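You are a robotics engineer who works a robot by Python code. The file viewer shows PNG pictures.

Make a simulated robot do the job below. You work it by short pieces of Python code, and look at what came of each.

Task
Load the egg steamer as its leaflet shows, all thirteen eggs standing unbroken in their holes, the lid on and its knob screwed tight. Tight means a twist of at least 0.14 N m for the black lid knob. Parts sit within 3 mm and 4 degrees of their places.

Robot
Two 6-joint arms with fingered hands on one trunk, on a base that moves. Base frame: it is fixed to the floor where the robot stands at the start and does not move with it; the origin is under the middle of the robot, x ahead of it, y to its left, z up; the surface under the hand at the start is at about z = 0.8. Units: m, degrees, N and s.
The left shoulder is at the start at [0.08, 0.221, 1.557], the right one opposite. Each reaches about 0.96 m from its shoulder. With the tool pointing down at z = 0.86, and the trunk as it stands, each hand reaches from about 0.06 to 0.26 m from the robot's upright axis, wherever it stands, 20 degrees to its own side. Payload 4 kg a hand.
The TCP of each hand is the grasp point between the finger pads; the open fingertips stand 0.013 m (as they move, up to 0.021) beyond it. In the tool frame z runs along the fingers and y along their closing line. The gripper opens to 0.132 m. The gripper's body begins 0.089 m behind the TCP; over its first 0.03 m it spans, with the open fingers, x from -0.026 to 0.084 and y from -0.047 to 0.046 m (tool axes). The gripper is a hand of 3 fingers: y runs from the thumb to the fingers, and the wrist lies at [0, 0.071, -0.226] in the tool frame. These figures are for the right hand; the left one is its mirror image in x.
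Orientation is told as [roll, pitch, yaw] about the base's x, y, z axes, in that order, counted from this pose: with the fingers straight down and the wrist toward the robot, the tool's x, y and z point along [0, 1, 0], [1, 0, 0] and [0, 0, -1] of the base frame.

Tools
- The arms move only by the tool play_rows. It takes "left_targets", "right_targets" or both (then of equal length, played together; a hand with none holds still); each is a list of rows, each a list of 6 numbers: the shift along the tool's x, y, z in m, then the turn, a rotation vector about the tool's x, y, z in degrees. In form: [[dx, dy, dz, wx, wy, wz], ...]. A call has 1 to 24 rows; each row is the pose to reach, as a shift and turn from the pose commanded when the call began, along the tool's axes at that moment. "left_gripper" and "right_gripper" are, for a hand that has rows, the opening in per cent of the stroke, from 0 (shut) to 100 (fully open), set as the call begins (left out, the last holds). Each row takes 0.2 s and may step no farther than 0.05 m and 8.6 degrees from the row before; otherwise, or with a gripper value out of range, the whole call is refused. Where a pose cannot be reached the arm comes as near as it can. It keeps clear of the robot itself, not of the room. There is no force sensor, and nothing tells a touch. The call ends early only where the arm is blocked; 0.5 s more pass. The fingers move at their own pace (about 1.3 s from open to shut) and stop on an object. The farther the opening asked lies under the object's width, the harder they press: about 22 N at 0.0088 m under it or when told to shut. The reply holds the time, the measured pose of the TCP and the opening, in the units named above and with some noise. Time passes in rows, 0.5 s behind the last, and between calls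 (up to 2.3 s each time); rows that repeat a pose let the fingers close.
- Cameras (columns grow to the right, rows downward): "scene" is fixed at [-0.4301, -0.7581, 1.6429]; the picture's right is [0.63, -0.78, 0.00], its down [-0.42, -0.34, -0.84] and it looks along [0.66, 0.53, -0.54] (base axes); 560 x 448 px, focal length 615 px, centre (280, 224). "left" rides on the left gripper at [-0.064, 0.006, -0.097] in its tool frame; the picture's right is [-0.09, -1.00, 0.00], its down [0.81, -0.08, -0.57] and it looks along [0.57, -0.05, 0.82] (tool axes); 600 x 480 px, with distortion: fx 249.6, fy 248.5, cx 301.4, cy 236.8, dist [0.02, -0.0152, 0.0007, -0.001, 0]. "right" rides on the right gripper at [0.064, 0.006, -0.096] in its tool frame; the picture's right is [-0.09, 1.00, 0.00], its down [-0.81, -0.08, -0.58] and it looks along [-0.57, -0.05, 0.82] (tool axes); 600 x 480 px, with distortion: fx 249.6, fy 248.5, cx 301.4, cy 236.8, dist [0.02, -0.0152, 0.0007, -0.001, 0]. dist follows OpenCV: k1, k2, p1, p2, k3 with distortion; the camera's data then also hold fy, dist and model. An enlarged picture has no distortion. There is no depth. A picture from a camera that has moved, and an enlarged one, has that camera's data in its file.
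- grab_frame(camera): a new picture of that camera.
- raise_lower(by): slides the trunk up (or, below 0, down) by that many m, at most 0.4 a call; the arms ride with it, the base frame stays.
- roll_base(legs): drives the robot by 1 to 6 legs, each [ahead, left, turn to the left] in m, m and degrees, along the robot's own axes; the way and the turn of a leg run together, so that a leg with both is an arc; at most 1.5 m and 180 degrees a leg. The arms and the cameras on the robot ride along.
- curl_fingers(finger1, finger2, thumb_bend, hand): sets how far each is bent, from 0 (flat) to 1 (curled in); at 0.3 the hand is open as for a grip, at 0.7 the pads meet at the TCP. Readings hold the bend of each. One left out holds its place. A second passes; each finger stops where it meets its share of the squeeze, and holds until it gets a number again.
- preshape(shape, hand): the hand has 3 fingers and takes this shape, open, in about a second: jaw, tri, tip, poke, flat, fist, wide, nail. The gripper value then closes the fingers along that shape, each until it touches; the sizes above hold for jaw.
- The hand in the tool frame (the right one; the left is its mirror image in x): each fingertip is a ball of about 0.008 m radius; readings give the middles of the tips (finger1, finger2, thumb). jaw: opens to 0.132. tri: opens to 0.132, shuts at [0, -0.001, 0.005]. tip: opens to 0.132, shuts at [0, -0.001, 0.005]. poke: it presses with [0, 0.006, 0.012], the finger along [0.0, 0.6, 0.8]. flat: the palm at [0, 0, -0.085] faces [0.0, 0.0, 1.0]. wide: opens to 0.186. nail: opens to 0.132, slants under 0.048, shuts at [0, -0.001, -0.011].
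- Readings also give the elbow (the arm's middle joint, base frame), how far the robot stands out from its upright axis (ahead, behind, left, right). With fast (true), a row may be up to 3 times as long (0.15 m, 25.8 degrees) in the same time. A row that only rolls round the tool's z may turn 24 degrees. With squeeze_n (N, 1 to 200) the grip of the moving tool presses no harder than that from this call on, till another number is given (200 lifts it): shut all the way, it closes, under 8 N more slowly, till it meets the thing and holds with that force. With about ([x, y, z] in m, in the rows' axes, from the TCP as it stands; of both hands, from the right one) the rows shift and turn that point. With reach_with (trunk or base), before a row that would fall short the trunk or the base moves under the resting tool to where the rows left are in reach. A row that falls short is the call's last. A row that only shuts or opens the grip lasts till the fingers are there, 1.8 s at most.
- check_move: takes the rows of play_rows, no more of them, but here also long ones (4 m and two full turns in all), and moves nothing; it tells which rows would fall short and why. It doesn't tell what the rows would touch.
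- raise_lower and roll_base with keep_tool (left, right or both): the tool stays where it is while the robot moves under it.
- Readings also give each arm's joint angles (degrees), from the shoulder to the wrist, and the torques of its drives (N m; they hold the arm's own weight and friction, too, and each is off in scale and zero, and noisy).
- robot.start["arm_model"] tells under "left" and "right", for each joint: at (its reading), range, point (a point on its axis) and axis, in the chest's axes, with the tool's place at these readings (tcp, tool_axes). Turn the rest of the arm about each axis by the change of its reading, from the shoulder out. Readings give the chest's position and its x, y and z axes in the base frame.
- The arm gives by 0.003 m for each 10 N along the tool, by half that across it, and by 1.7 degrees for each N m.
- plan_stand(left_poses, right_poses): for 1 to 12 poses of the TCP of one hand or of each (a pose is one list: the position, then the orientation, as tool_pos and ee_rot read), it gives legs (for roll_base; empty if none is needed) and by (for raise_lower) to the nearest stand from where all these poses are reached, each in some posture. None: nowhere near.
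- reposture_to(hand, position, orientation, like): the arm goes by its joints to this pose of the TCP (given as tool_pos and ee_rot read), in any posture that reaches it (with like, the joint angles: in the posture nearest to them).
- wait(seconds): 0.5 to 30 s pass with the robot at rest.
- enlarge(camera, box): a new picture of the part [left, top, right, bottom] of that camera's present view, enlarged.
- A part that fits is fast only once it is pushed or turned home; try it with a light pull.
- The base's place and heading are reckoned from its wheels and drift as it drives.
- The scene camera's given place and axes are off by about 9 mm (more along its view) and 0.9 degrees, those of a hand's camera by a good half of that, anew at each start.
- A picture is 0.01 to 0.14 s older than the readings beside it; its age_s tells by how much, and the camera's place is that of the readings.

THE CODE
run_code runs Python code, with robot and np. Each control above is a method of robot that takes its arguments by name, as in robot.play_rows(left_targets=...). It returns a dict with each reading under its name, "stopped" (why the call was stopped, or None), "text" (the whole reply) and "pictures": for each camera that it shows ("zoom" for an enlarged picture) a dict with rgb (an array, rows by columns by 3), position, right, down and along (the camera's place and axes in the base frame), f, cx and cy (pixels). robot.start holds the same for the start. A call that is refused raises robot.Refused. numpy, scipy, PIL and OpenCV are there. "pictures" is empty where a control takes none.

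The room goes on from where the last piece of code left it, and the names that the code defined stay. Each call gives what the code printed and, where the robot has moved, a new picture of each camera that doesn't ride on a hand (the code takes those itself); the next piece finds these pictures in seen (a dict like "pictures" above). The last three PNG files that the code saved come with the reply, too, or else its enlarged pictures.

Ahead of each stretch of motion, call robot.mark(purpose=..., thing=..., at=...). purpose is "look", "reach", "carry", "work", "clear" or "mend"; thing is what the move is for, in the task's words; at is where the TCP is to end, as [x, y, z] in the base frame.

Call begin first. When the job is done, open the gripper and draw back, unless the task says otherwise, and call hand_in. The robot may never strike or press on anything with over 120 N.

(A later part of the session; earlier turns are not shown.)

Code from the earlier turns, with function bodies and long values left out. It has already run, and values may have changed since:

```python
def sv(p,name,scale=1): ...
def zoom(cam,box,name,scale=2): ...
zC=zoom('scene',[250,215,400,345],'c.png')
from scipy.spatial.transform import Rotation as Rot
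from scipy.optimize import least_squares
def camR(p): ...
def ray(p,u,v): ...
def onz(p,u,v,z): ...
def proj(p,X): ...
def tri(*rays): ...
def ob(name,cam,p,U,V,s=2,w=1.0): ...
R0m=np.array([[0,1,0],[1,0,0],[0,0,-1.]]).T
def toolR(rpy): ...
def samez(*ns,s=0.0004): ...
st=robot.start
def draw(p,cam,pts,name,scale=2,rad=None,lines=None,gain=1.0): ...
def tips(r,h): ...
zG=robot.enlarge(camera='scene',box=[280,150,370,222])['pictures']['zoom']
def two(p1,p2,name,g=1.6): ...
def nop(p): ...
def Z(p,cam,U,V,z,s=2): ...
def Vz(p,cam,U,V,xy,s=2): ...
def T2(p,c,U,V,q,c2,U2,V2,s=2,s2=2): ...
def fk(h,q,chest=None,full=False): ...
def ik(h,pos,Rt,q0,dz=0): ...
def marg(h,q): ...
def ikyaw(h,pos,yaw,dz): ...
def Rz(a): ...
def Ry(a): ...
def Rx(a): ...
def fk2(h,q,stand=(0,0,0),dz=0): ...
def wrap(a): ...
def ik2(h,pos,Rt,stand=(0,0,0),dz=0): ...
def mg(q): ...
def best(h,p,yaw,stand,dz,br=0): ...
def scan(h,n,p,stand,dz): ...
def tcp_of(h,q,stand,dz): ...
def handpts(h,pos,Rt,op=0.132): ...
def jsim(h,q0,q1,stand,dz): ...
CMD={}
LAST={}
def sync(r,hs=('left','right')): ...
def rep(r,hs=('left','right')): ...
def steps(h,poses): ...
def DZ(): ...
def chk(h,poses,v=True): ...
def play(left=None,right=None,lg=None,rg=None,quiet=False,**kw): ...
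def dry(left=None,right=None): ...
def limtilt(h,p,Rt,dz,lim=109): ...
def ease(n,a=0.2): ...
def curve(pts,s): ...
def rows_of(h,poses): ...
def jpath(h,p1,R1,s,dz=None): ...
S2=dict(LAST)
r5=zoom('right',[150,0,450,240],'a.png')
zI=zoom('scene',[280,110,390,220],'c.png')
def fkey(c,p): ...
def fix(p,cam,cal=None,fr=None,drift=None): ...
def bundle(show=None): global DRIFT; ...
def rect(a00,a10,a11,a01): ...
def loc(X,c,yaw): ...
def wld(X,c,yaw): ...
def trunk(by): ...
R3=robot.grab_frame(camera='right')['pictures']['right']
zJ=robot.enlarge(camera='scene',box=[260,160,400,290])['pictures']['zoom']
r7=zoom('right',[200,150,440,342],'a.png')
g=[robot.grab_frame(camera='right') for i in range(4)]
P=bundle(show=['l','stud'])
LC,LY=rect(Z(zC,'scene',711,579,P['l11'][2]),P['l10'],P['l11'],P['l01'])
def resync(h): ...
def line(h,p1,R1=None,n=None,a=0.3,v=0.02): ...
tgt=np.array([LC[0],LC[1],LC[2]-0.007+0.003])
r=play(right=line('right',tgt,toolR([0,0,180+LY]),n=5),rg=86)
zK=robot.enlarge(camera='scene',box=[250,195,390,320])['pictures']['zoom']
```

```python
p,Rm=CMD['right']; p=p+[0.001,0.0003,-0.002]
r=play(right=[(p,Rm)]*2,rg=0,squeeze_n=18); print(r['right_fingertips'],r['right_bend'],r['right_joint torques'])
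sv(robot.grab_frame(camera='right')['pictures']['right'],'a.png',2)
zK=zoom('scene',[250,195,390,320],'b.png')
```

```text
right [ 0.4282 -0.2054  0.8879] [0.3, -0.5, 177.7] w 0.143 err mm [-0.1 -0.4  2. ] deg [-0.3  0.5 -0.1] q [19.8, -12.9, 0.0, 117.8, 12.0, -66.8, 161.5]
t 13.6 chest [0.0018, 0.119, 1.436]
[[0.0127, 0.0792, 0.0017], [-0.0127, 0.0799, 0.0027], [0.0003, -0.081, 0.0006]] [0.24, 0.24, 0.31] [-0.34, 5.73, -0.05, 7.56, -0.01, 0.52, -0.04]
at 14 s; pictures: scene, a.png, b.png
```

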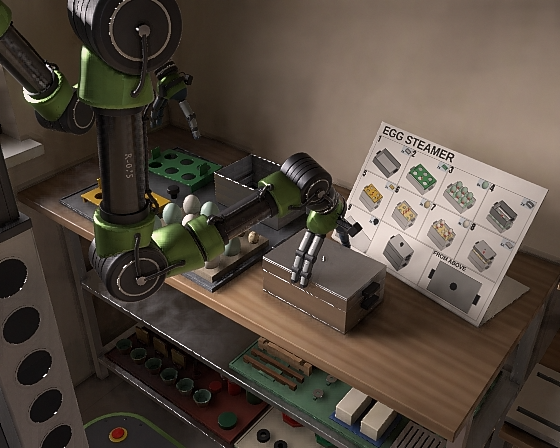

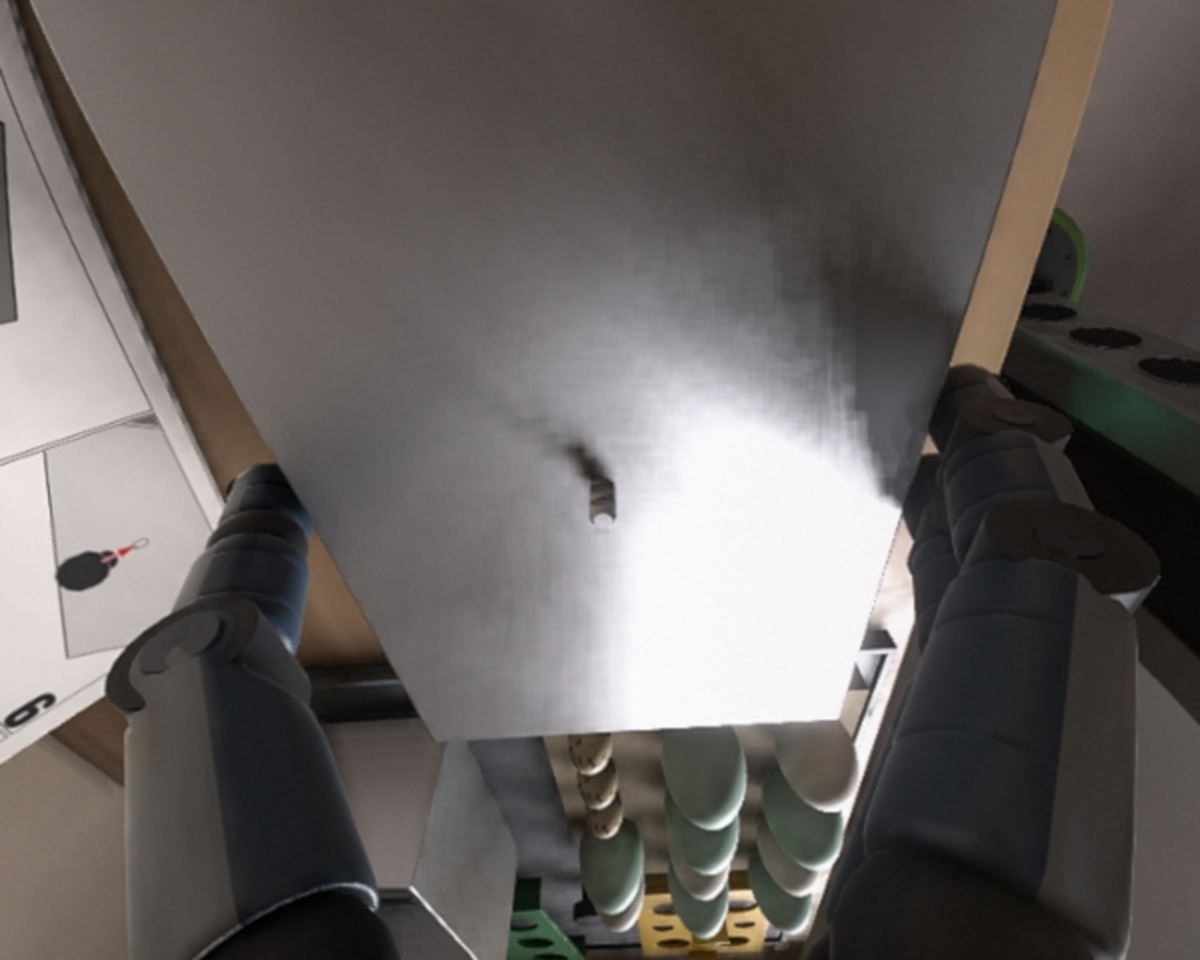

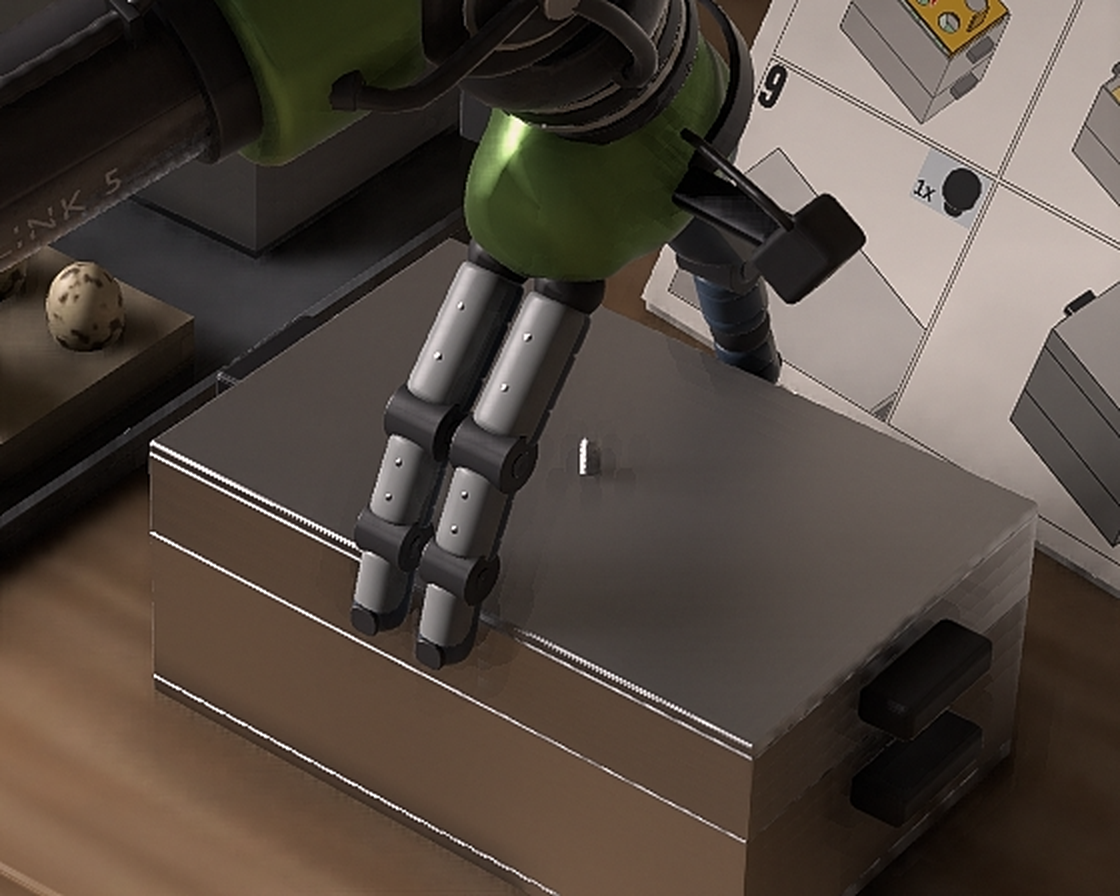

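```python
RG0=robot.grab_frame(camera='right')['pictures']['right']
robot.mark(purpose='carry',thing='lid',at=[0.37,-0.458,0.835])
r=play(right=line('right',CMD['right'][0]+[0,0,0.027],n=5)); print(r['right_fingertips'],r['right_bend'],r['right_joint torques'])
RG1=robot.grab_frame(camera='right')['pictures']['right']; sv(RG1,'a.png',2)
zK=zoom('scene',[250,195,390,320],'b.png')
```

```text
right [ 0.426  -0.206   0.9142] [0.0, 0.1, 177.6] w 0.1127 err mm [-2.3 -1.   1.3] deg [-0.  -0.1 -0.2] q [20.1, -12.4, 0.0, 121.7, 11.8, -71.1, 162.3]
t 15.3 chest [0.0017, 0.1191, 1.4373]
[[0.0129, 0.0613, 0.0076], [-0.0122, 0.0606, 0.0074], [0.0002, -0.0496, 0.0078]] [0.38, 0.37, 0.38] [-0.11, 7.93, 0.1, 6.12, 0.49, 1.55, -0.08]
at 16 s; pictures: scene, a.png, b.png
```

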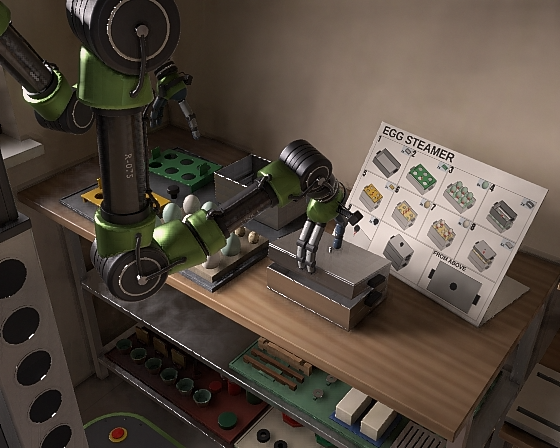

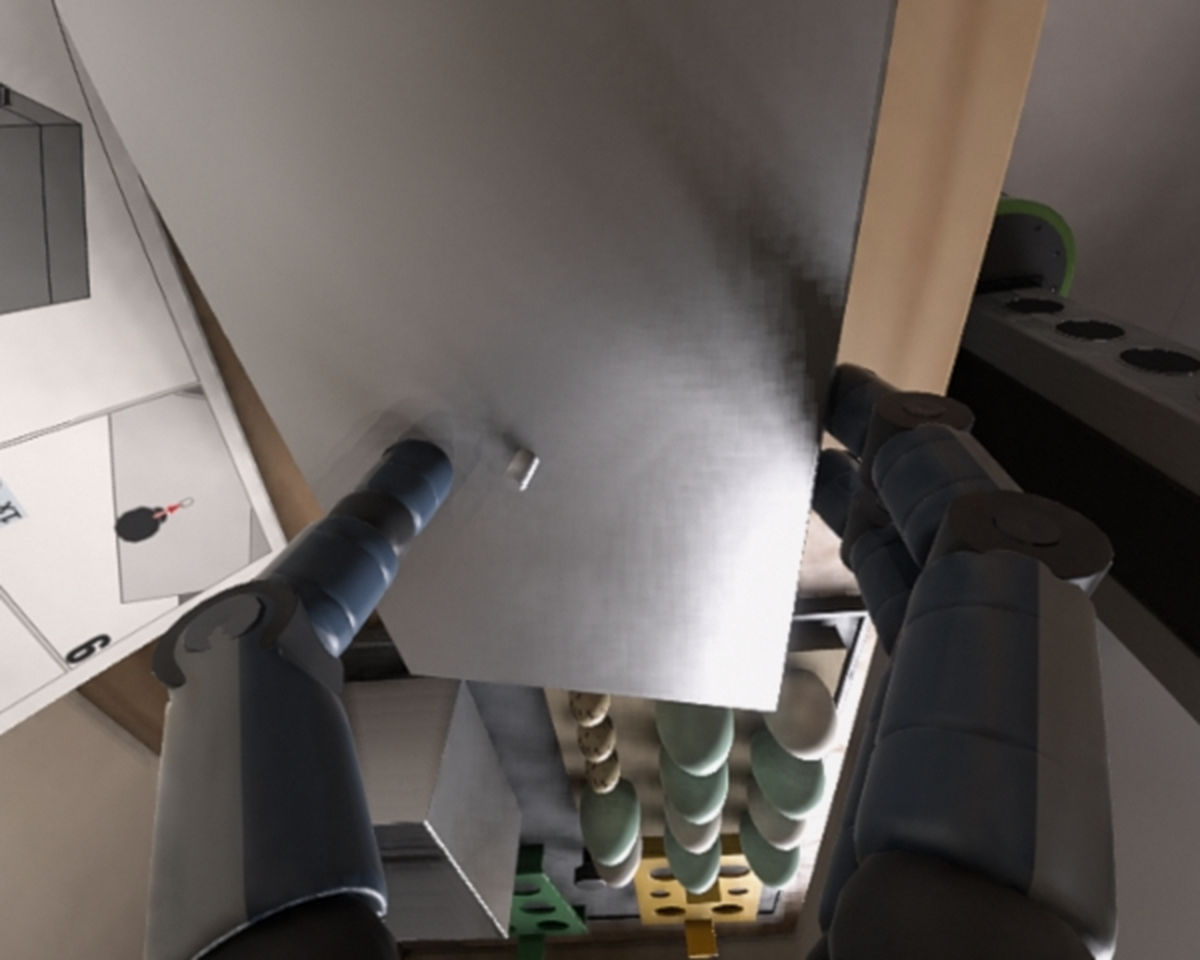

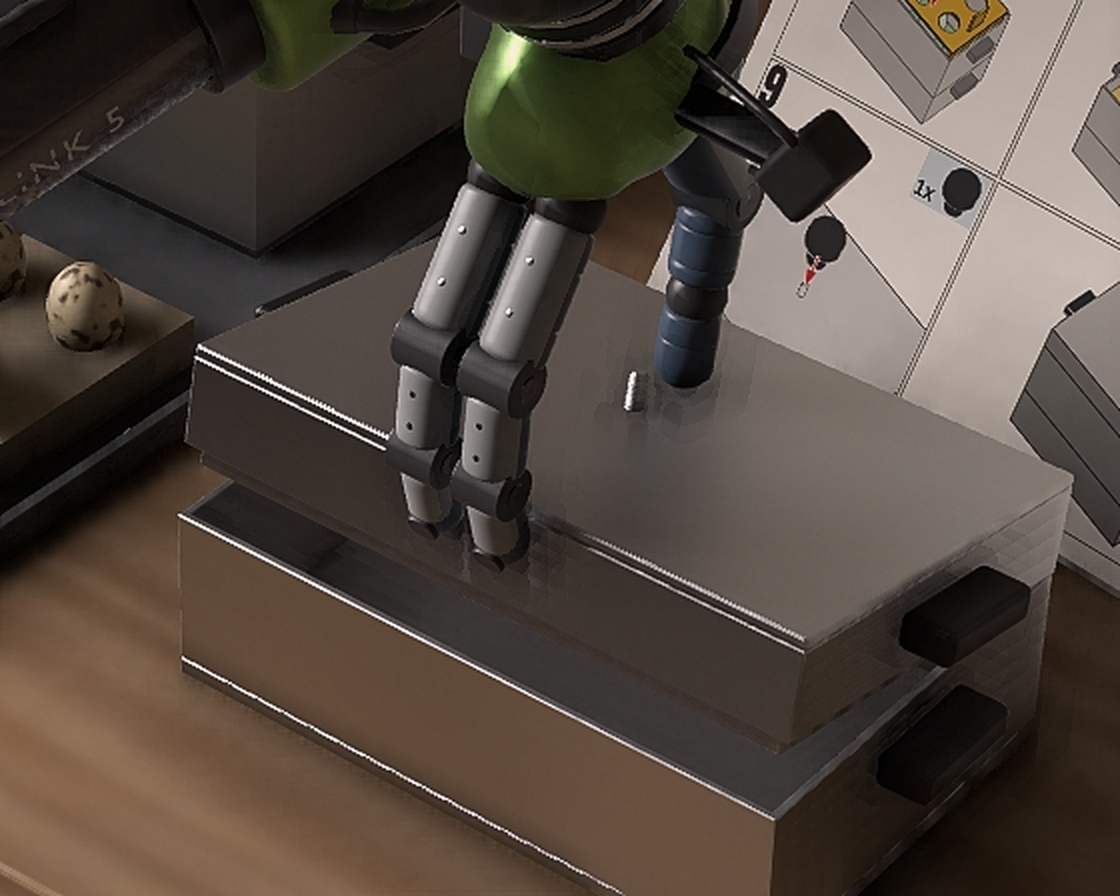

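```python
S3=dict(LAST)
def inplane(p,cam,U,V,pose,xt,s=2):
    o,d=ray(fix(p,cam),U/s,V/s); o=pose[1].T@(o-pose[0]); d=pose[1].T@d; return o+d*(xt-o[0])/d[0]
def mp(r,h): return (np.array(r[h+'_tool_pos']),toolR(r[h+'_ee_rot']))
print('jaw open thumb',[inplane(zG,'scene',U,V,mp(st,'right'),0)[1:] for U,V in [(455,190),(362,430),(323,612),(301,720)]])
print('jaw open thumb',[inplane(zI,'scene',U,V,mp(S2,'right'),0)[1:] for U,V in [(645,385),(663,492),(672,543)]])
print('jaw open finger1',[inplane(zI,'scene',U,V,mp(S2,'right'),0.012)[1:] for U,V in [(472,372),(388,578),(352,724),(340,810)]])
print('now thumb',[inplane(zK,'scene',U,V,mp(S3,'right'),0)[1:] for U,V in [(712,190),(697,298),(686,360)]])
print('now finger1',[inplane(zK,'scene',U,V,mp(S3,'right'),0.012)[1:] for U,V in [(570,215),(500,385),(492,497),(500,540)]])
b00=Z(zK,'scene',775,821,0.8595); b01=Z(zK,'scene',179,515,0.8595); print('base near rim',b00,b01,np.linalg.norm(b00-b01),np.degrees(np.arctan2(*(b01-b00)[1::-1])))
print('before',wld([-.0704,-.1061,0],LC,LY),wld([-.0704,.1061,0],LC,LY))
r8=zoom('right',[150,200,450,440],'a.png')
zL=zoom('scene',[320,250,400,335],'b.png')
```

```text
jaw open thumb [array([-0.0321, -0.083 ]), array([-0.0583, -0.0465]), array([-0.0685, -0.0143]), array([-0.0744,  0.0053])]
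jaw open thumb [array([-0.0587, -0.0451]), array([-0.0697, -0.0117]), array([-0.0753,  0.0048])]
jaw open finger1 [array([ 0.0297, -0.0869]), array([ 0.0584, -0.0473]), array([ 0.0701, -0.0151]), array([0.0737, 0.0058])]
now thumb [array([-0.0537, -0.0491]), array([-0.0495, -0.0138]), array([-0.0458,  0.0062])]
now finger1 [array([ 0.0317, -0.0882]), array([ 0.0605, -0.0479]), array([ 0.0624, -0.0115]), array([0.0581, 0.0058])]
base near rim [ 0.3645 -0.3106  0.8595] [ 0.3719 -0.0974  0.8595] 0.21329554372979254 88.01540934107403
before [ 0.353  -0.3087  0.8919] [ 0.3609 -0.0966  0.8919]
at 16 s; pictures: a.png, b.png
```

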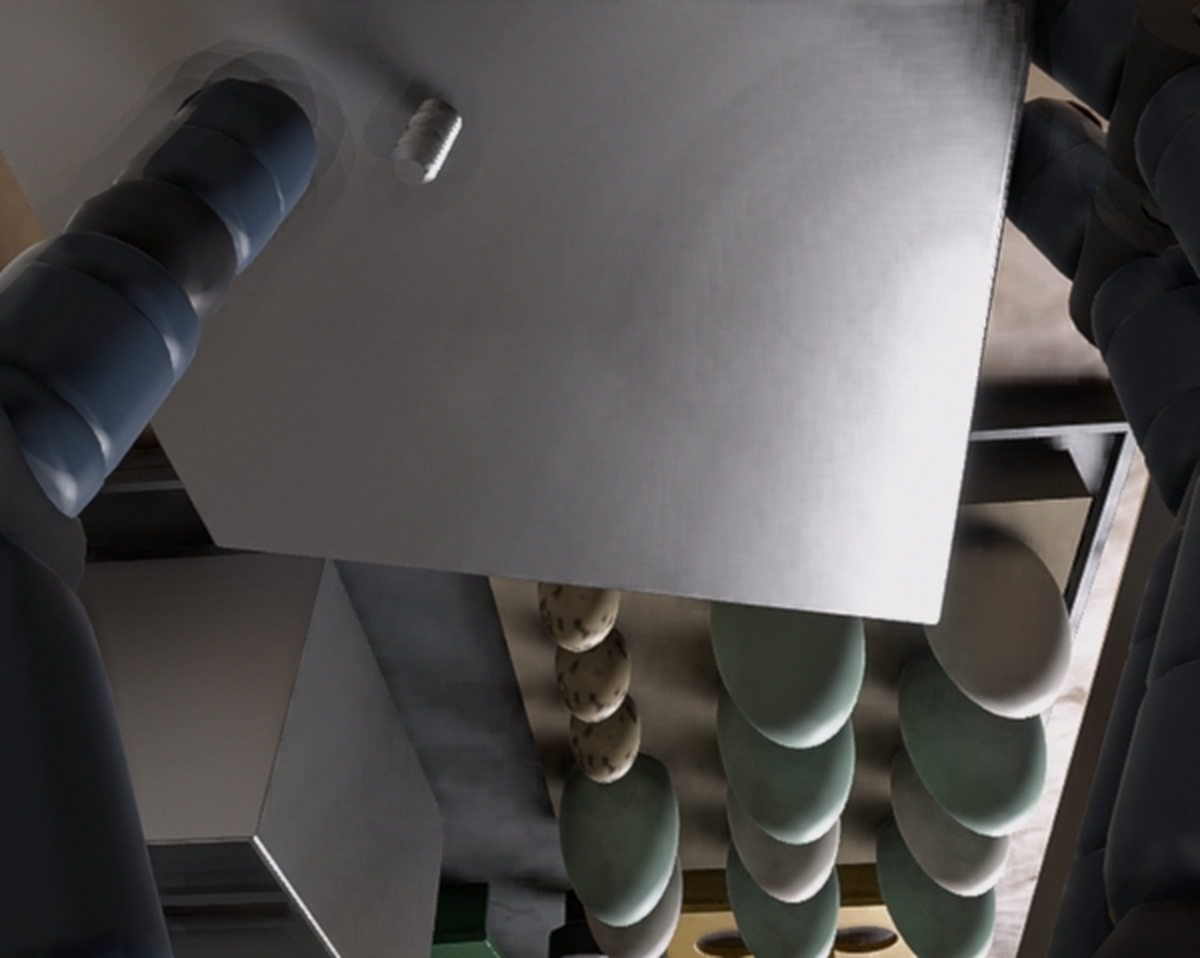

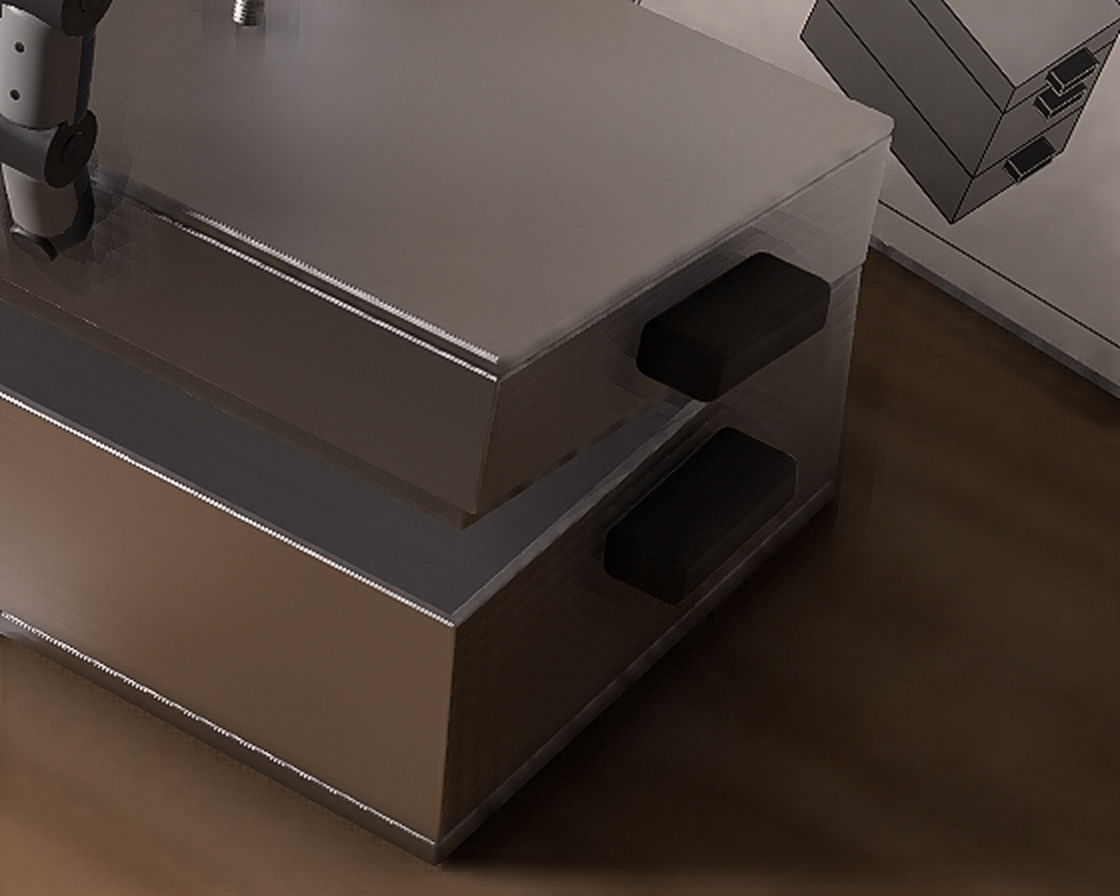

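```python
LW,LL=0.1408,0.2122
def fitpose(obs,x0,fixed=None):
    # obs: (pic,cam,U,V,localpoint); x=[x,y,z,rx,ry,yaw(deg)]
    def res(x):
        Rm=Rot.from_euler('xyz',x[3:],degrees=True).as_matrix(); r=[]
        for p,c,U,V,X in obs:
            o,d=ray(fix(p,c),U/2,V/2); r+=list(np.cross(x[:3]+Rm@np.array(X)-o,d)*1000)
        for i,(v,s) in (fixed or {}).items(): r.append((x[i]-v)/s*0.5)
        return r
    s=least_squares(res,x0,x_scale=[.001]*3+[.3]*3); r=np.array(s.fun[:3*len(obs)]).reshape(-1,3)
    print('pose',s.x,'res mm',np.round(np.linalg.norm(r,axis=1),1)); return s.x
a,b=LW/2,LL/2
xl=fitpose([(zK,'scene',198,345,[-a,b,0]),(r8,'right',938,624,[-a,b,0]),(r8,'right',217,546,[a,b,0]),(zL,'scene',499,361,[-a,-b,0]),(zL,'scene',893,122,[a,-b,0]),(r8,'right',413,166,[0,0,0.011]),(zL,'scene',473,515,[-a,-b,-0.032])],[0.44,-0.205,0.9,0,9,-2])
xb=fitpose([(zK,'scene',179,515,[-a,b,0]),(zL,'scene',454,625,[-a,-b,0]),(zL,'scene',863,262,[a,-b,0]),(zL,'scene',437,866,[-a,-b,-0.0595]),(zK,'scene',181,670,[-a,b,-0.0595])],[0.44,-0.205,0.86,0,0,-2],{2:(0.8597,0.0003),3:(0,0.05),4:(0,0.05)})
Rl=Rot.from_euler('xyz',xl[3:],degrees=True).as_matrix()
print('far bottom edge',xl[:3]+Rl@[a,0,-0.032],'base far rim',wld([a,0,0],xb[:3],xb[5]))
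print('spigot bottom',Rl.T@(Vz(zL,'scene',463,529,xl[:3]+Rl@[-a+0.004,-b+0.004,-0.039])-xl[:3]))
# handle corners in the lid frame (plane y=-b-0.016)
for U,V in [(720,357),(830,282),(712,401),(826,328)]:
    print([np.round(inplane_,4) for inplane_ in [(lambda o,d:(o+d*((-b-e)-o[1])/d[1]))(Rl.T@(ray(fix(zL,'scene'),U/2,V/2)[0]-xl[:3]),Rl.T@ray(fix(zL,'scene'),U/2,V/2)[1]) for e in (0.016,0.018)]])
for U,V in [(641,322),(637,368),(760,252)]:
    o,d=ray(fix(zL,'scene'),U/2,V/2); o=Rl.T@(o-xl[:3]); d=Rl.T@d; print('root',o+d*(-b-o[1])/d[1])
for U,V in [(608,525),(605,572),(728,427)]:
    o,d=ray(fix(zL,'scene'),U/2,V/2); o=Rz(-xb[5])@(o-xb[:3]); d=Rz(-xb[5])@d; print('base handle root',o+d*(-b-o[1])/d[1])
print([loc(Z(r5,'right',U,V,0.888),LC,LY) for U,V in [(571,939),(695,931)]])
```

```text
pose [ 0.4464 -0.2067  0.9039  0.1865 10.0948 -1.8923] res mm [0.1 0.  0.2 0.4 0.4 0.3 0.4]
pose [ 0.4388 -0.2064  0.8598  0.0121 -0.0007 -1.8442] res mm [0.5 0.2 0.9 0.5 0.8]
far bottom edge [ 0.51   -0.2087  0.86  ] base far rim [ 0.5092 -0.2087  0.8598]
spigot bottom [-0.066  -0.1027 -0.0389]
[array([-0.0162, -0.1221, -0.0125]), array([-0.0204, -0.1241, -0.0099])]
[array([ 0.0238, -0.1221, -0.0115]), array([ 0.0195, -0.1241, -0.009 ])]
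[array([-0.0156, -0.1221, -0.0223]), array([-0.0198, -0.1241, -0.0197])]
[array([ 0.0265, -0.1221, -0.0228]), array([ 0.0221, -0.1241, -0.0201])]
root [-0.0187 -0.1061 -0.0114]
root [-0.0165 -0.1061 -0.0223]
root [ 0.0249 -0.1061 -0.0127]
base handle root [-0.0179 -0.1061 -0.0102]
base handle root [-0.0173 -0.1061 -0.0223]
base handle root [ 0.0247 -0.1061 -0.0131]
[array([ 0.0204,  0.1199, -0.0039]), array([-0.0209,  0.1203, -0.0039])]
at 16 s; pictures: none, as the robot has not moved
```

```python
piv=xl[:3]+Rl@[a,0,-0.032]; ax=Rz(xb[5])@[0,1,0]
p0,Rc=CMD['right']; PP=[]
for u in ease(8,0.3):
    Rr=Rot.from_rotvec(ax*np.radians(-9.9*u)).as_matrix(); PP.append((piv+Rr@(p0-piv),Rr@Rc))
chk('right',PP)
robot.mark(purpose='mend',thing='lid',at=PP[-1][0].tolist())
r=play(right=PP); print(r['right_fingertips'],r['right_joint torques'])
zK2=zoom('scene',[250,195,400,335],'b.png')
```

```text
right n 8 step [0.003 1.768] margins [9, 10, 11, 12, 13, 15, 16, 16]
right [ 0.4184 -0.204   0.8998] [0.1, 10.1, 177.6] w 0.071 err mm [-2.   0.7  1.7] deg [-0.2 -0.2 -0.3] q [23.2, -20.1, 0.0, 122.8, 19.1, -56.0, 155.3]
t 17.7 chest [0.002, 0.1187, 1.4373]
[[0.0117, 0.0485, 0.0051], [-0.0119, 0.0491, 0.0051], [-0.0003, -0.0391, 0.0049]] [-0.48, 4.5, 0.16, 6.92, 0.7, 1.0, 0.03]
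at 18 s; pictures: scene, b.png
```

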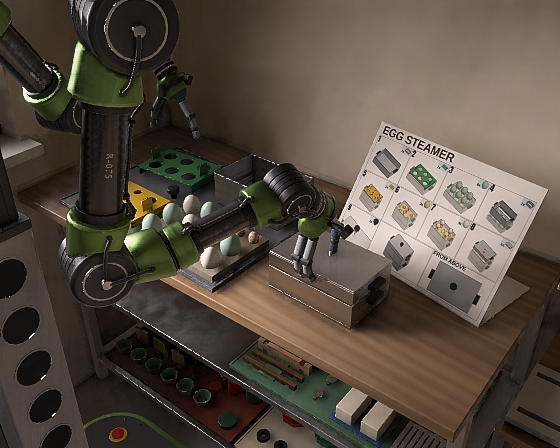

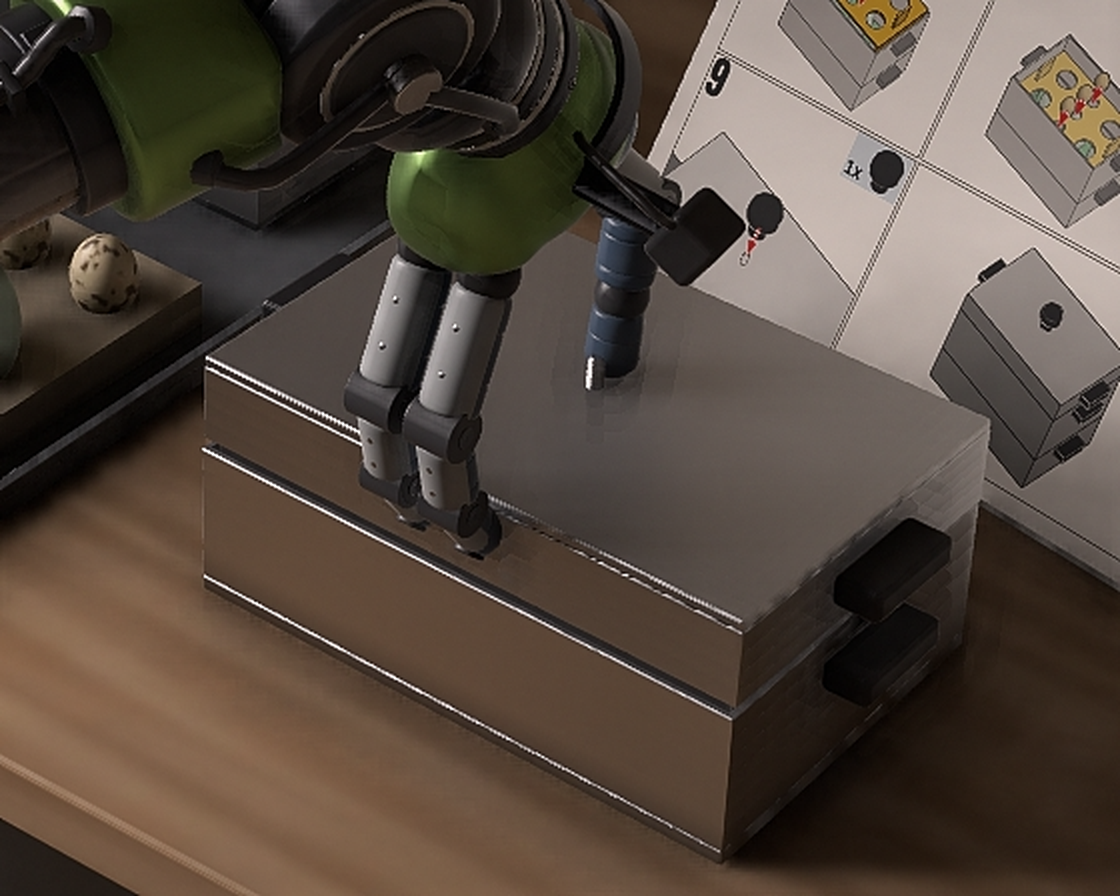

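```python
robot.mark(purpose='mend',thing='lid',at=(CMD['right'][0]+[0,0,0.03]).tolist())
p0,Rc=CMD['right']
PP=[(p0+[0,0,0.0005],Rc),(p0+[-0.001,0,0.002],Rc)]+[(p0+np.array([-0.003,0,0.004])+np.array([0,-0.0,0.026])*u,Rc) for u in ease(3,0.3)]
r=play(right=PP,rg=58); print(r['right_fingertips'],r['right_joint torques'])
zK2=zoom('scene',[250,195,400,335],'b.png'); r9=zoom('right',[150,100,500,380],'a.png')
```

```text
right [ 0.4177 -0.2049  0.9287] [0.1, 9.6, 177.5] w 0.1096 err mm [ 0.3 -0.2  0.6] deg [-0.1  0.3 -0.4] q [23.3, -19.5, 0.0, 127.3, 18.0, -61.2, 157.2]
t 20.0 chest [0.0028, 0.1194, 1.4365]
[[0.0121, 0.0619, 0.006], [-0.0116, 0.0614, 0.0059], [-0.0001, -0.0634, 0.004]] [-0.03, 4.17, 0.33, 7.87, 0.04, 0.56, 0.0]
at 20 s; pictures: scene, b.png, a.png
```

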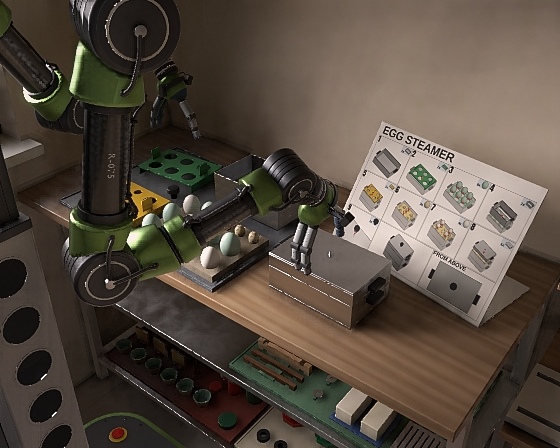

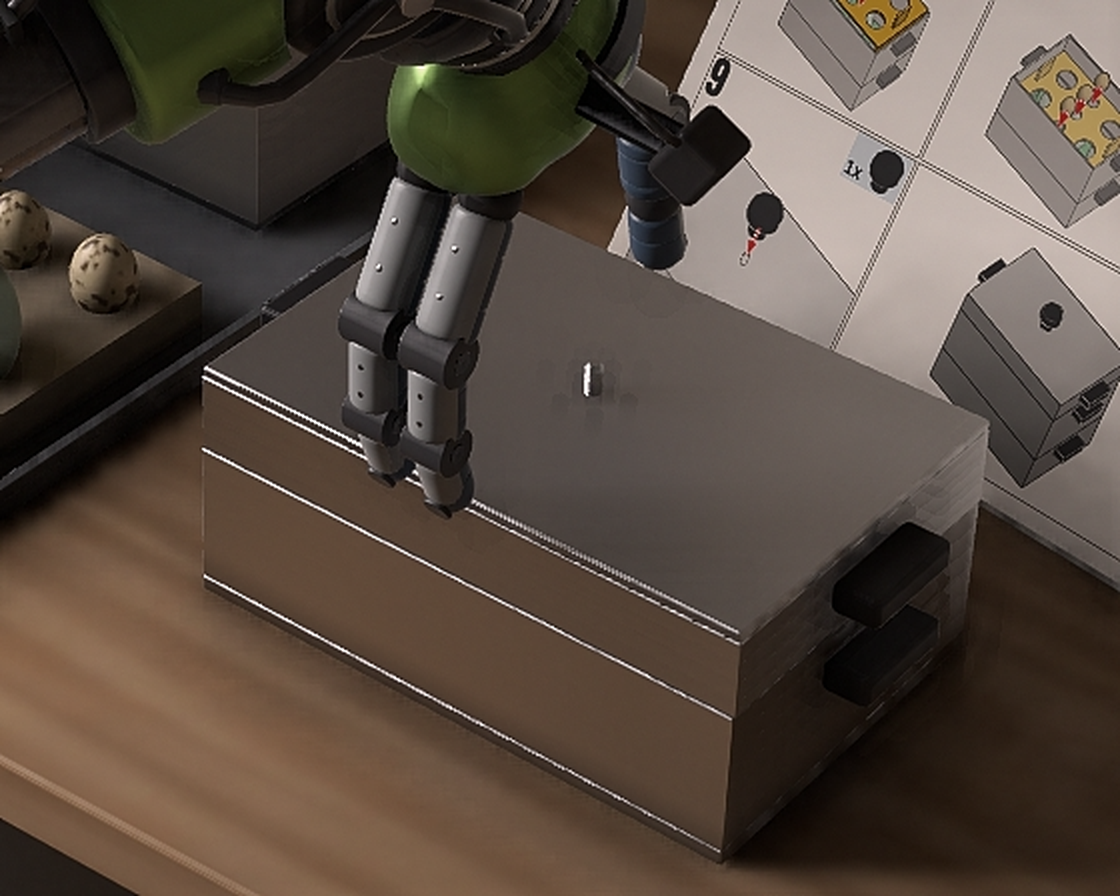

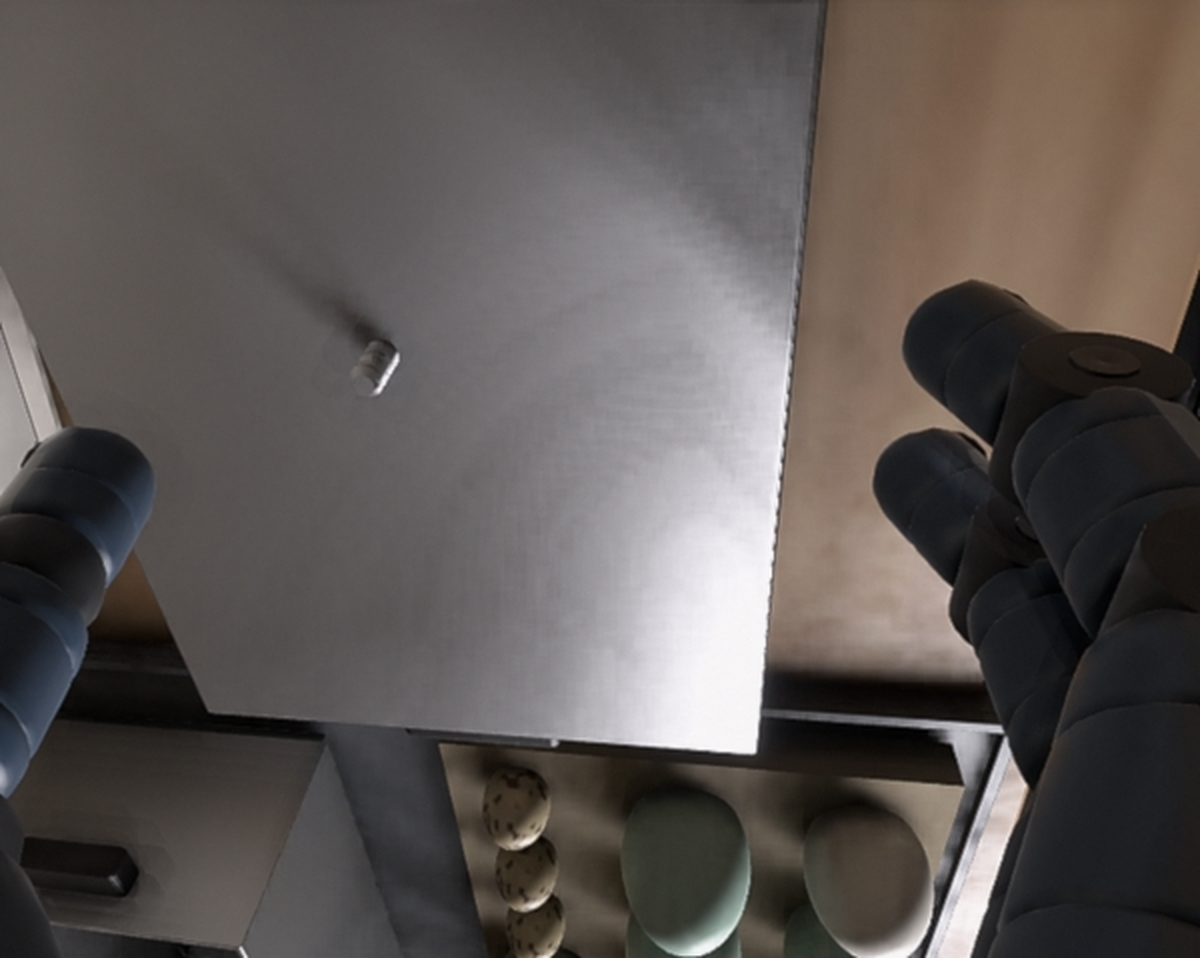

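```python
xb=fitpose([(zK2,'scene',203,368,[-a,b,0]),(zK2,'scene',739,633,[-a,-b,0]),(zK2,'scene',988,421,[a,-b,0]),(r9,'right',209,711,[a,b,0]),(r9,'right',756,754,[-a,b,0]),(r9,'right',365,380,[0,0,0.011])],[0.44,-0.205,0.89,0,0,-2],{3:(0,0.05),4:(0,0.05)})
def hgrip(h,top,yaw,tilt,psi=10.8,out=0.012,zoff=-0.0155,zt=0.006):
    s=1 if h=='left' else -1
    Rt=Rz(yaw)@Rx(-s*tilt)@toolR([0,0,(0 if h=='left' else 180)+psi])
    c=wld([0,s*(LL/2+out),zoff],np.array(top,float),yaw)
    inner=np.sign((Rt.T@(Rz(yaw)@[0,-s,0]))[0])
    return c-Rt@np.array([inner*0.006,-0.0005,zt]),Rt
def mgs(h,pose,stand,dz):
    o=ik2(h,*pose,stand,dz)
    if not o: return '  .'
    return '%3.0f'%(mg(o[0])*(1 if (h=='left' or o[0][6]>0) else -1) if mg(o[0])>0 else -99 if mg(o[0])<-9 else mg(o[0]))
places=[('lid',[.44,-.206,.892]),('up',[.44,-.206,.92]),('park',[.375,-.455,.839]),('parkup',[.375,-.455,.92]),('top',[.428,-.205,.977]),('topup',[.428,-.205,1.02]),('tier',[.6245,.117,.90]),('tierup',[.6245,.117,1.0]),('tb',[.428,-.205,.945])]
print(' '*22,' '.join('%7s'%n for n,_ in places))
for sy in (0.04,0.0,-0.04):
  for dz in (-0.12,-0.17):
    for tl in (15,28):
        print('y %.2f dz %.2f tilt %d'%(sy,dz,tl),' '.join(mgs('left',hgrip('left',p,-2,tl),(0,sy,0),dz)+'/'+mgs('right',hgrip('right',p,-2,tl),(0,sy,0),dz) for n,p in places))
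for sy in (0.04,0.0,-0.04):
  for dz in (-0.03,-0.07,-0.12,-0.17):
    print(sy,dz,[n+mgs('left',(np.array(p),toolR([0,0,y])),(0,sy,0),dz) for n,p,y in [('green',[.613,.417,.85],94),('gup',[.613,.417,.90],94),('gmid',[.55,.3,.97],92),('gb',[.428,-.205,.85],88),('yel',[.406,.404,.85],88),('yup',[.406,.404,.90],88),('ymid',[.42,.3,.95],88),('yb',[.428,-.205,.935],88),('ybup',[.428,-.205,1.02],88)]])
```

```text
pose [ 0.447  -0.2068  0.8927  0.0006  0.0024 -2.226 ] res mm [0.7 0.4 0.2 0.3 0.3 1.1]
                           lid      up    park  parkup     top   topup    tier  tierup      tb
y 0.04 dz -0.12 tilt 15  -2/ 32  -6/ 29   ./ 28  24/ 18 -99/ 23 -99/ 17 -99/ -1 -99/ -2  -9/ 27
y 0.04 dz -0.12 tilt 28   1/ 29  -2/ 26   ./ 26  25/ 15  -8/ 19 -99/ 15  -4/ -8 -99/ -0  -5/ 23
y 0.04 dz -0.17 tilt 15  -8/ 26 -99/ 24   ./ 22  16/ 13 -99/ 16 -99/ 10 -99/ -0 -99/ -3 -99/ 20
y 0.04 dz -0.17 tilt 28  -4/ 24  -7/ 21  29/ 18  19/ 10 -99/ 14 -99/  9 -99/ -4 -99/ -3 -99/ 17
y 0.00 dz -0.12 tilt 15  -6/ 27 -99/ 25   ./ 27  17/ 18 -99/ 19 -99/ 15  -9/ -4 -99/ -6 -99/ 23
y 0.00 dz -0.12 tilt 28  -3/ 29  -6/ 25  31/ 23  20/ 14 -99/ 18 -99/ 13   ./ -3 -99/ -4  -9/ 22
y 0.00 dz -0.17 tilt 15 -99/ 22 -99/ 19  21/ 21  10/ 12 -99/ 14 -99/  9 -99/ -5 -99/ -7 -99/ 18
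y 0.00 dz -0.17 tilt 28  -8/ 22 -99/ 19  24/ 17  15/  9 -99/ 12 -99/  6 -99/ -1 -99/ -7 -99/ 16
y -0.04 dz -0.12 tilt 15 -99/ 23 -99/ 20  23/ 28  11/ 18 -99/ 15 -99/ 11  -7/ -9 -99/-10 -99/ 18
y -0.04 dz -0.12 tilt 28  -7/ 25 -99/ 21  25/ 22  16/ 14 -99/ 15 -99/  9   ./ -3 -99/ -9 -99/ 19
y -0.04 dz -0.17 tilt 15 -99/ 18 -99/ 15  15/ 22   6/ 12 -99/ 10 -99/  5 -99/-10 -99/-10 -99/ 13
y -0.04 dz -0.17 tilt 28 -99/ 19 -99/ 15  19/ 17  11/  9 -99/  9 -99/  3 -99/ -6 -99/-11 -99/ 13
0.04 -0.03 ['green  .', 'gup 23', 'gmid 10', 'gb 41', 'yel  9', 'yup  2', 'ymid  4', 'yb 43', 'ybup 35']
0.04 -0.07 ['green 26', 'gup 16', 'gmid  5', 'gb 48', 'yel  3', 'yup -4', 'ymid -1', 'yb 39', 'ybup 33']
0.04 -0.12 ['green 16', 'gup  9', 'gmid -0', 'gb 42', 'yel -4', 'yup-99', 'ymid -7', 'yb 35', 'ybup 28']
0.04 -0.17 ['green  9', 'gup  3', 'gmid -6', 'gb 38', 'yel-99', 'yup-99', 'ymid-99', 'yb 32', 'ybup 22']
0.0 -0.03 ['green  .', 'gup 25', 'gmid  8', 'gb 53', 'yel  7', 'yup -0', 'ymid  1', 'yb 44', 'ybup 37']
0.0 -0.07 ['green 23', 'gup 17', 'gmid  3', 'gb 49', 'yel  1', 'yup -6', 'ymid -4', 'yb 41', 'ybup 31']
0.0 -0.12 ['green 17', 'gup  9', 'gmid -3', 'gb 44', 'yel -6', 'yup-99', 'ymid-99', 'yb 36', 'ybup 25']
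0.0 -0.17 ['green  9', 'gup  2', 'gmid -8', 'gb 39', 'yel-99', 'yup-99', 'ymid-99', 'yb 29', 'ybup 18']
-0.04 -0.03 ['green  .', 'gup  .', 'gmid  6', 'gb 56', 'yel  6', 'yup -2', 'ymid -2', 'yb 45', 'ybup 34']
-0.04 -0.07 ['green  .', 'gup 18', 'gmid  1', 'gb 51', 'yel -0', 'yup -7', 'ymid -8', 'yb 40', 'ybup 28']
-0.04 -0.12 ['green 18', 'gup  9', 'gmid -5', 'gb 45', 'yel -7', 'yup-99', 'ymid-99', 'yb 33', 'ybup 22']
-0.04 -0.17 ['green  9', 'gup  2', 'gmid-99', 'gb 38', 'yel-99', 'yup-99', 'ymid-99', 'yb 26', 'ybup 15']
at 20 s; pictures: none, as the robot has not moved
```

```python
def lidgrip(top,yaw,pitch=9.7,zth=0.009):
    Rt=Rz(yaw)@Ry(-pitch)@toolR([0,0,180])
    th=wld([0.012,0,zth],np.array(top,float),yaw)
    return th-Rt@np.array([0,-0.0464,0.005]),Rt
LC2=np.array([xb[0],xb[1],0.8921]); LY2=xb[5]
pg,Rg=lidgrip(LC2,LY2); print(pg,Rot.from_matrix(Rg@R0m.T).as_euler('xyz',degrees=True))
resync('right')
robot.mark(purpose='reach',thing='lid',at=pg.tolist())
r=play(right=line('right',pg+[0,0,0.0005],Rg,n=5),rg=47); print(r['right_fingertips'],r['right_joint torques'])
print('tips in lid frame',[loc(t,LC2,LY2) for t in tips(r,'right')])
r10=robot.enlarge(camera='right',box=[190,170,430,362])['pictures']['zoom']
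draw(r10,'right',[wld([0,0,0.011],LC2,LY2),wld([0,0,0],LC2,LY2)],'a.png')
zK3=zoom('scene',[280,215,370,300],'b.png')
```

```text
[ 0.4124 -0.2054  0.8982] [  0.      9.7   177.774]
right [ 0.4125 -0.2063  0.8964] [0.1, 9.5, 178.0] w 0.0866 err mm [ 0.1 -0.9 -2.3] deg [-0.1  0.2  0.2] q [24.1, -20.9, 0.0, 123.2, 20.1, -56.5, 153.8]
t 21.5 chest [0.0028, 0.1194, 1.4365]
[[0.0119, 0.0515, 0.005], [-0.0118, 0.0523, 0.0055], [0.0, -0.0524, 0.0041]] [-0.03, 3.74, -0.46, 7.31, 0.24, 0.53, -0.04]
tips in lid frame [array([-0.0844, -0.013 , -0.0091]), array([-0.0852,  0.0107, -0.0098]), array([ 0.0179, -0.0007,  0.0089])]
at 22 s; pictures: scene, a.png, b.png
```

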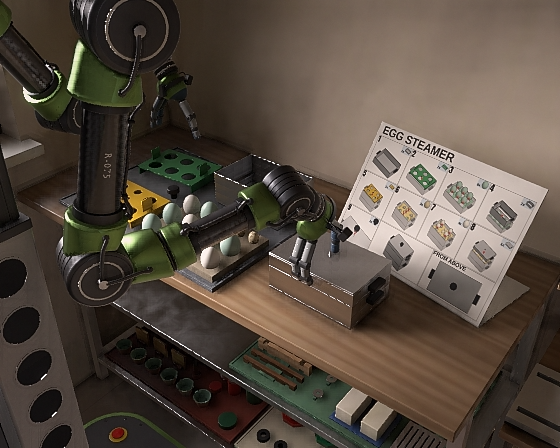

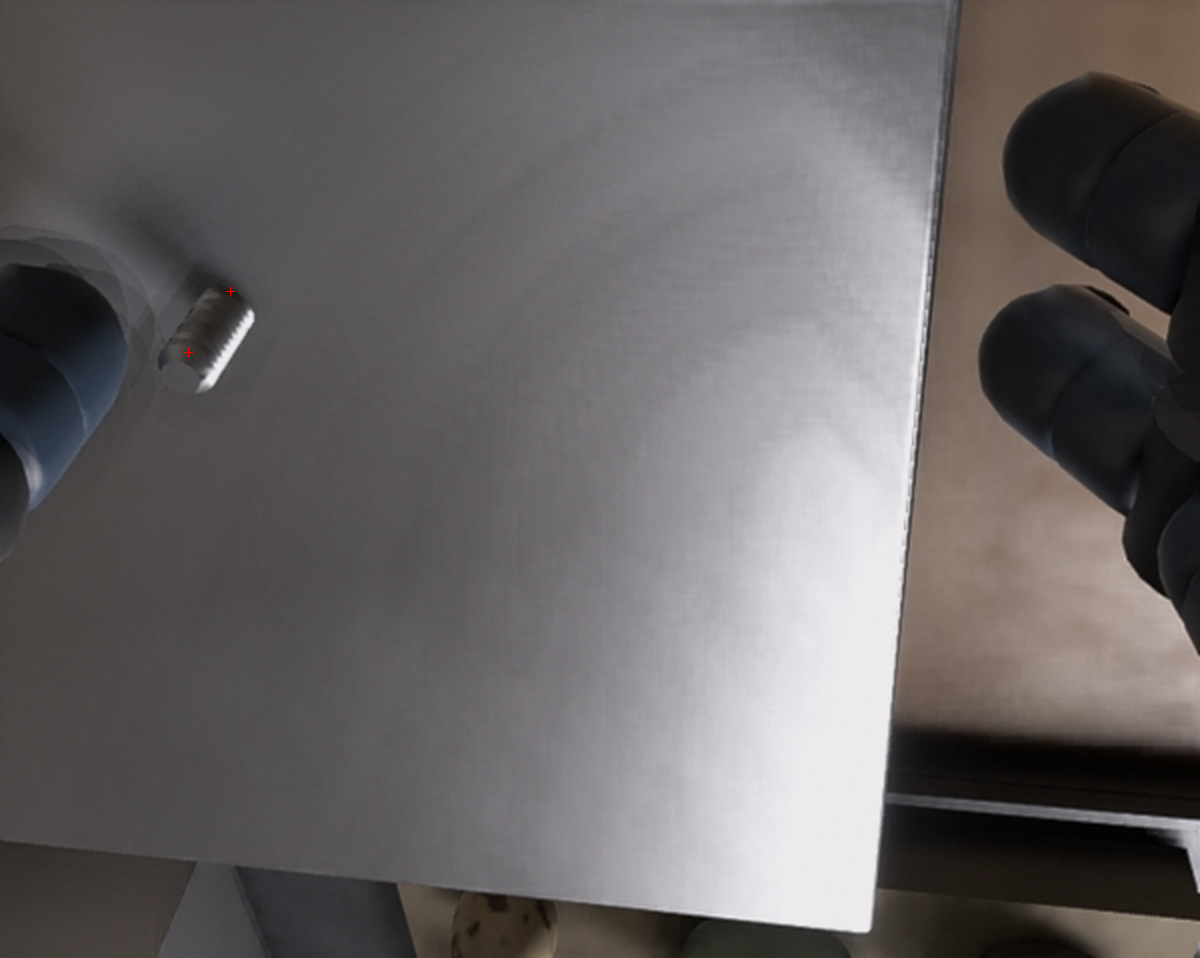

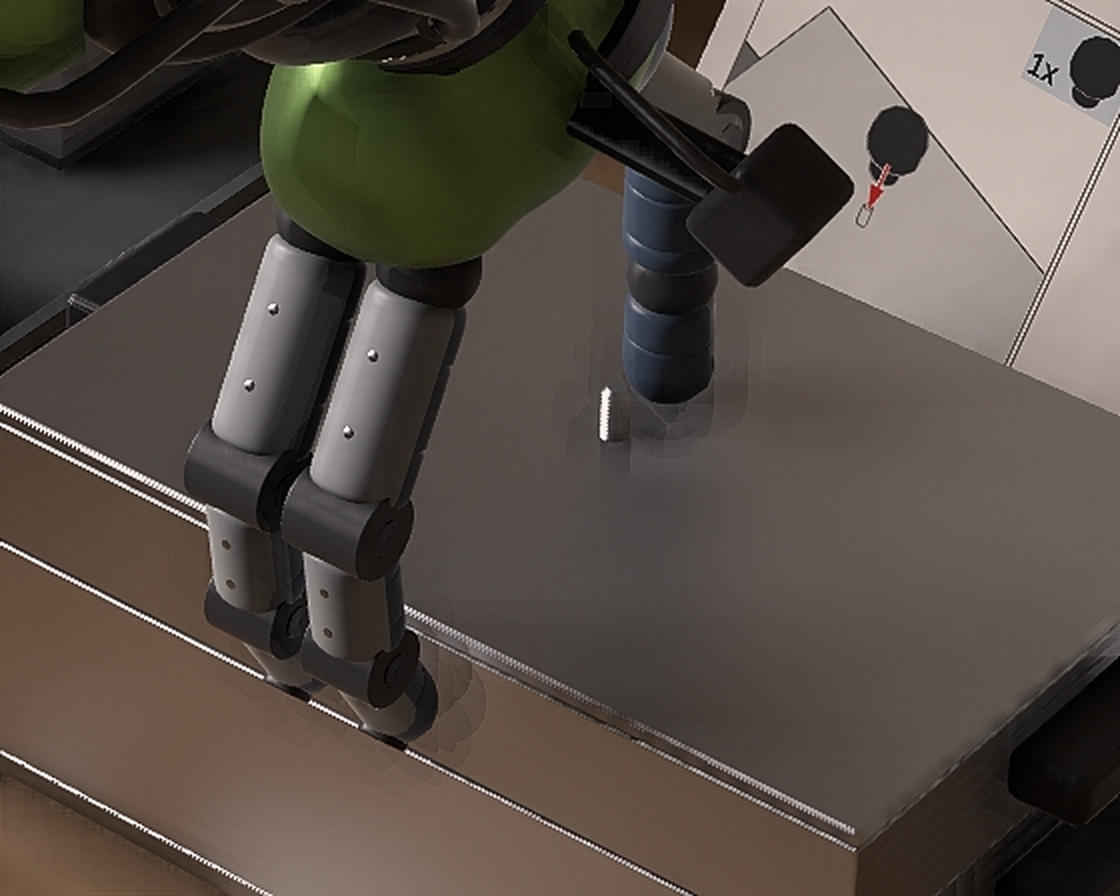

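```python
S4=dict(LAST)
print('stud top',T2(r10,'right',181,379,zK3,'scene',613,392))
print('stud foot',T2(r10,'right',228,311,zK3,'scene',612,434))
print('corner',Z(r10,'right',869,933,0.8921),wld([-a,b,0],LC2,LY2))
th=tips(S4,'right')[2]; print('thumb',th,'scene says',Z(zK3,'scene',668,357,th[2]),Z(zK3,'scene',668,357,0.9011))
print('stud scene',Z(zK3,'scene',612,434,0.8921))
print('in tool',inplane(r10,'right',181,379,mp(S4,'right'),0),inplane(r10,'right',228,311,mp(S4,'right'),0))
draw(r10,'right',tips(S4,'right'),'a.png',rad=0.0085)
print(r10['position'],mp(S4,'right')[0]+mp(S4,'right')[1]@[0.064,0.006,-0.096])
```

```text
stud top (array([ 0.4491, -0.2038,  0.902 ]), 1.8)
stud foot (array([ 0.4472, -0.2056,  0.8932]), 1.0)
corner [ 0.38   -0.0944  0.8921] [ 0.3807 -0.098   0.8921]
thumb [ 0.4648 -0.2081  0.901 ] scene says [ 0.4663 -0.2061  0.901 ] [ 0.4662 -0.2062  0.9011]
stud scene [ 0.4483 -0.2054  0.8921]
in tool [ 0.     -0.0343 -0.0062] [ 0.     -0.0322  0.005 ]
[ 0.388  -0.2673  0.9924] [ 0.3885 -0.2693  0.9902]
at 22 s; pictures: a.png
```

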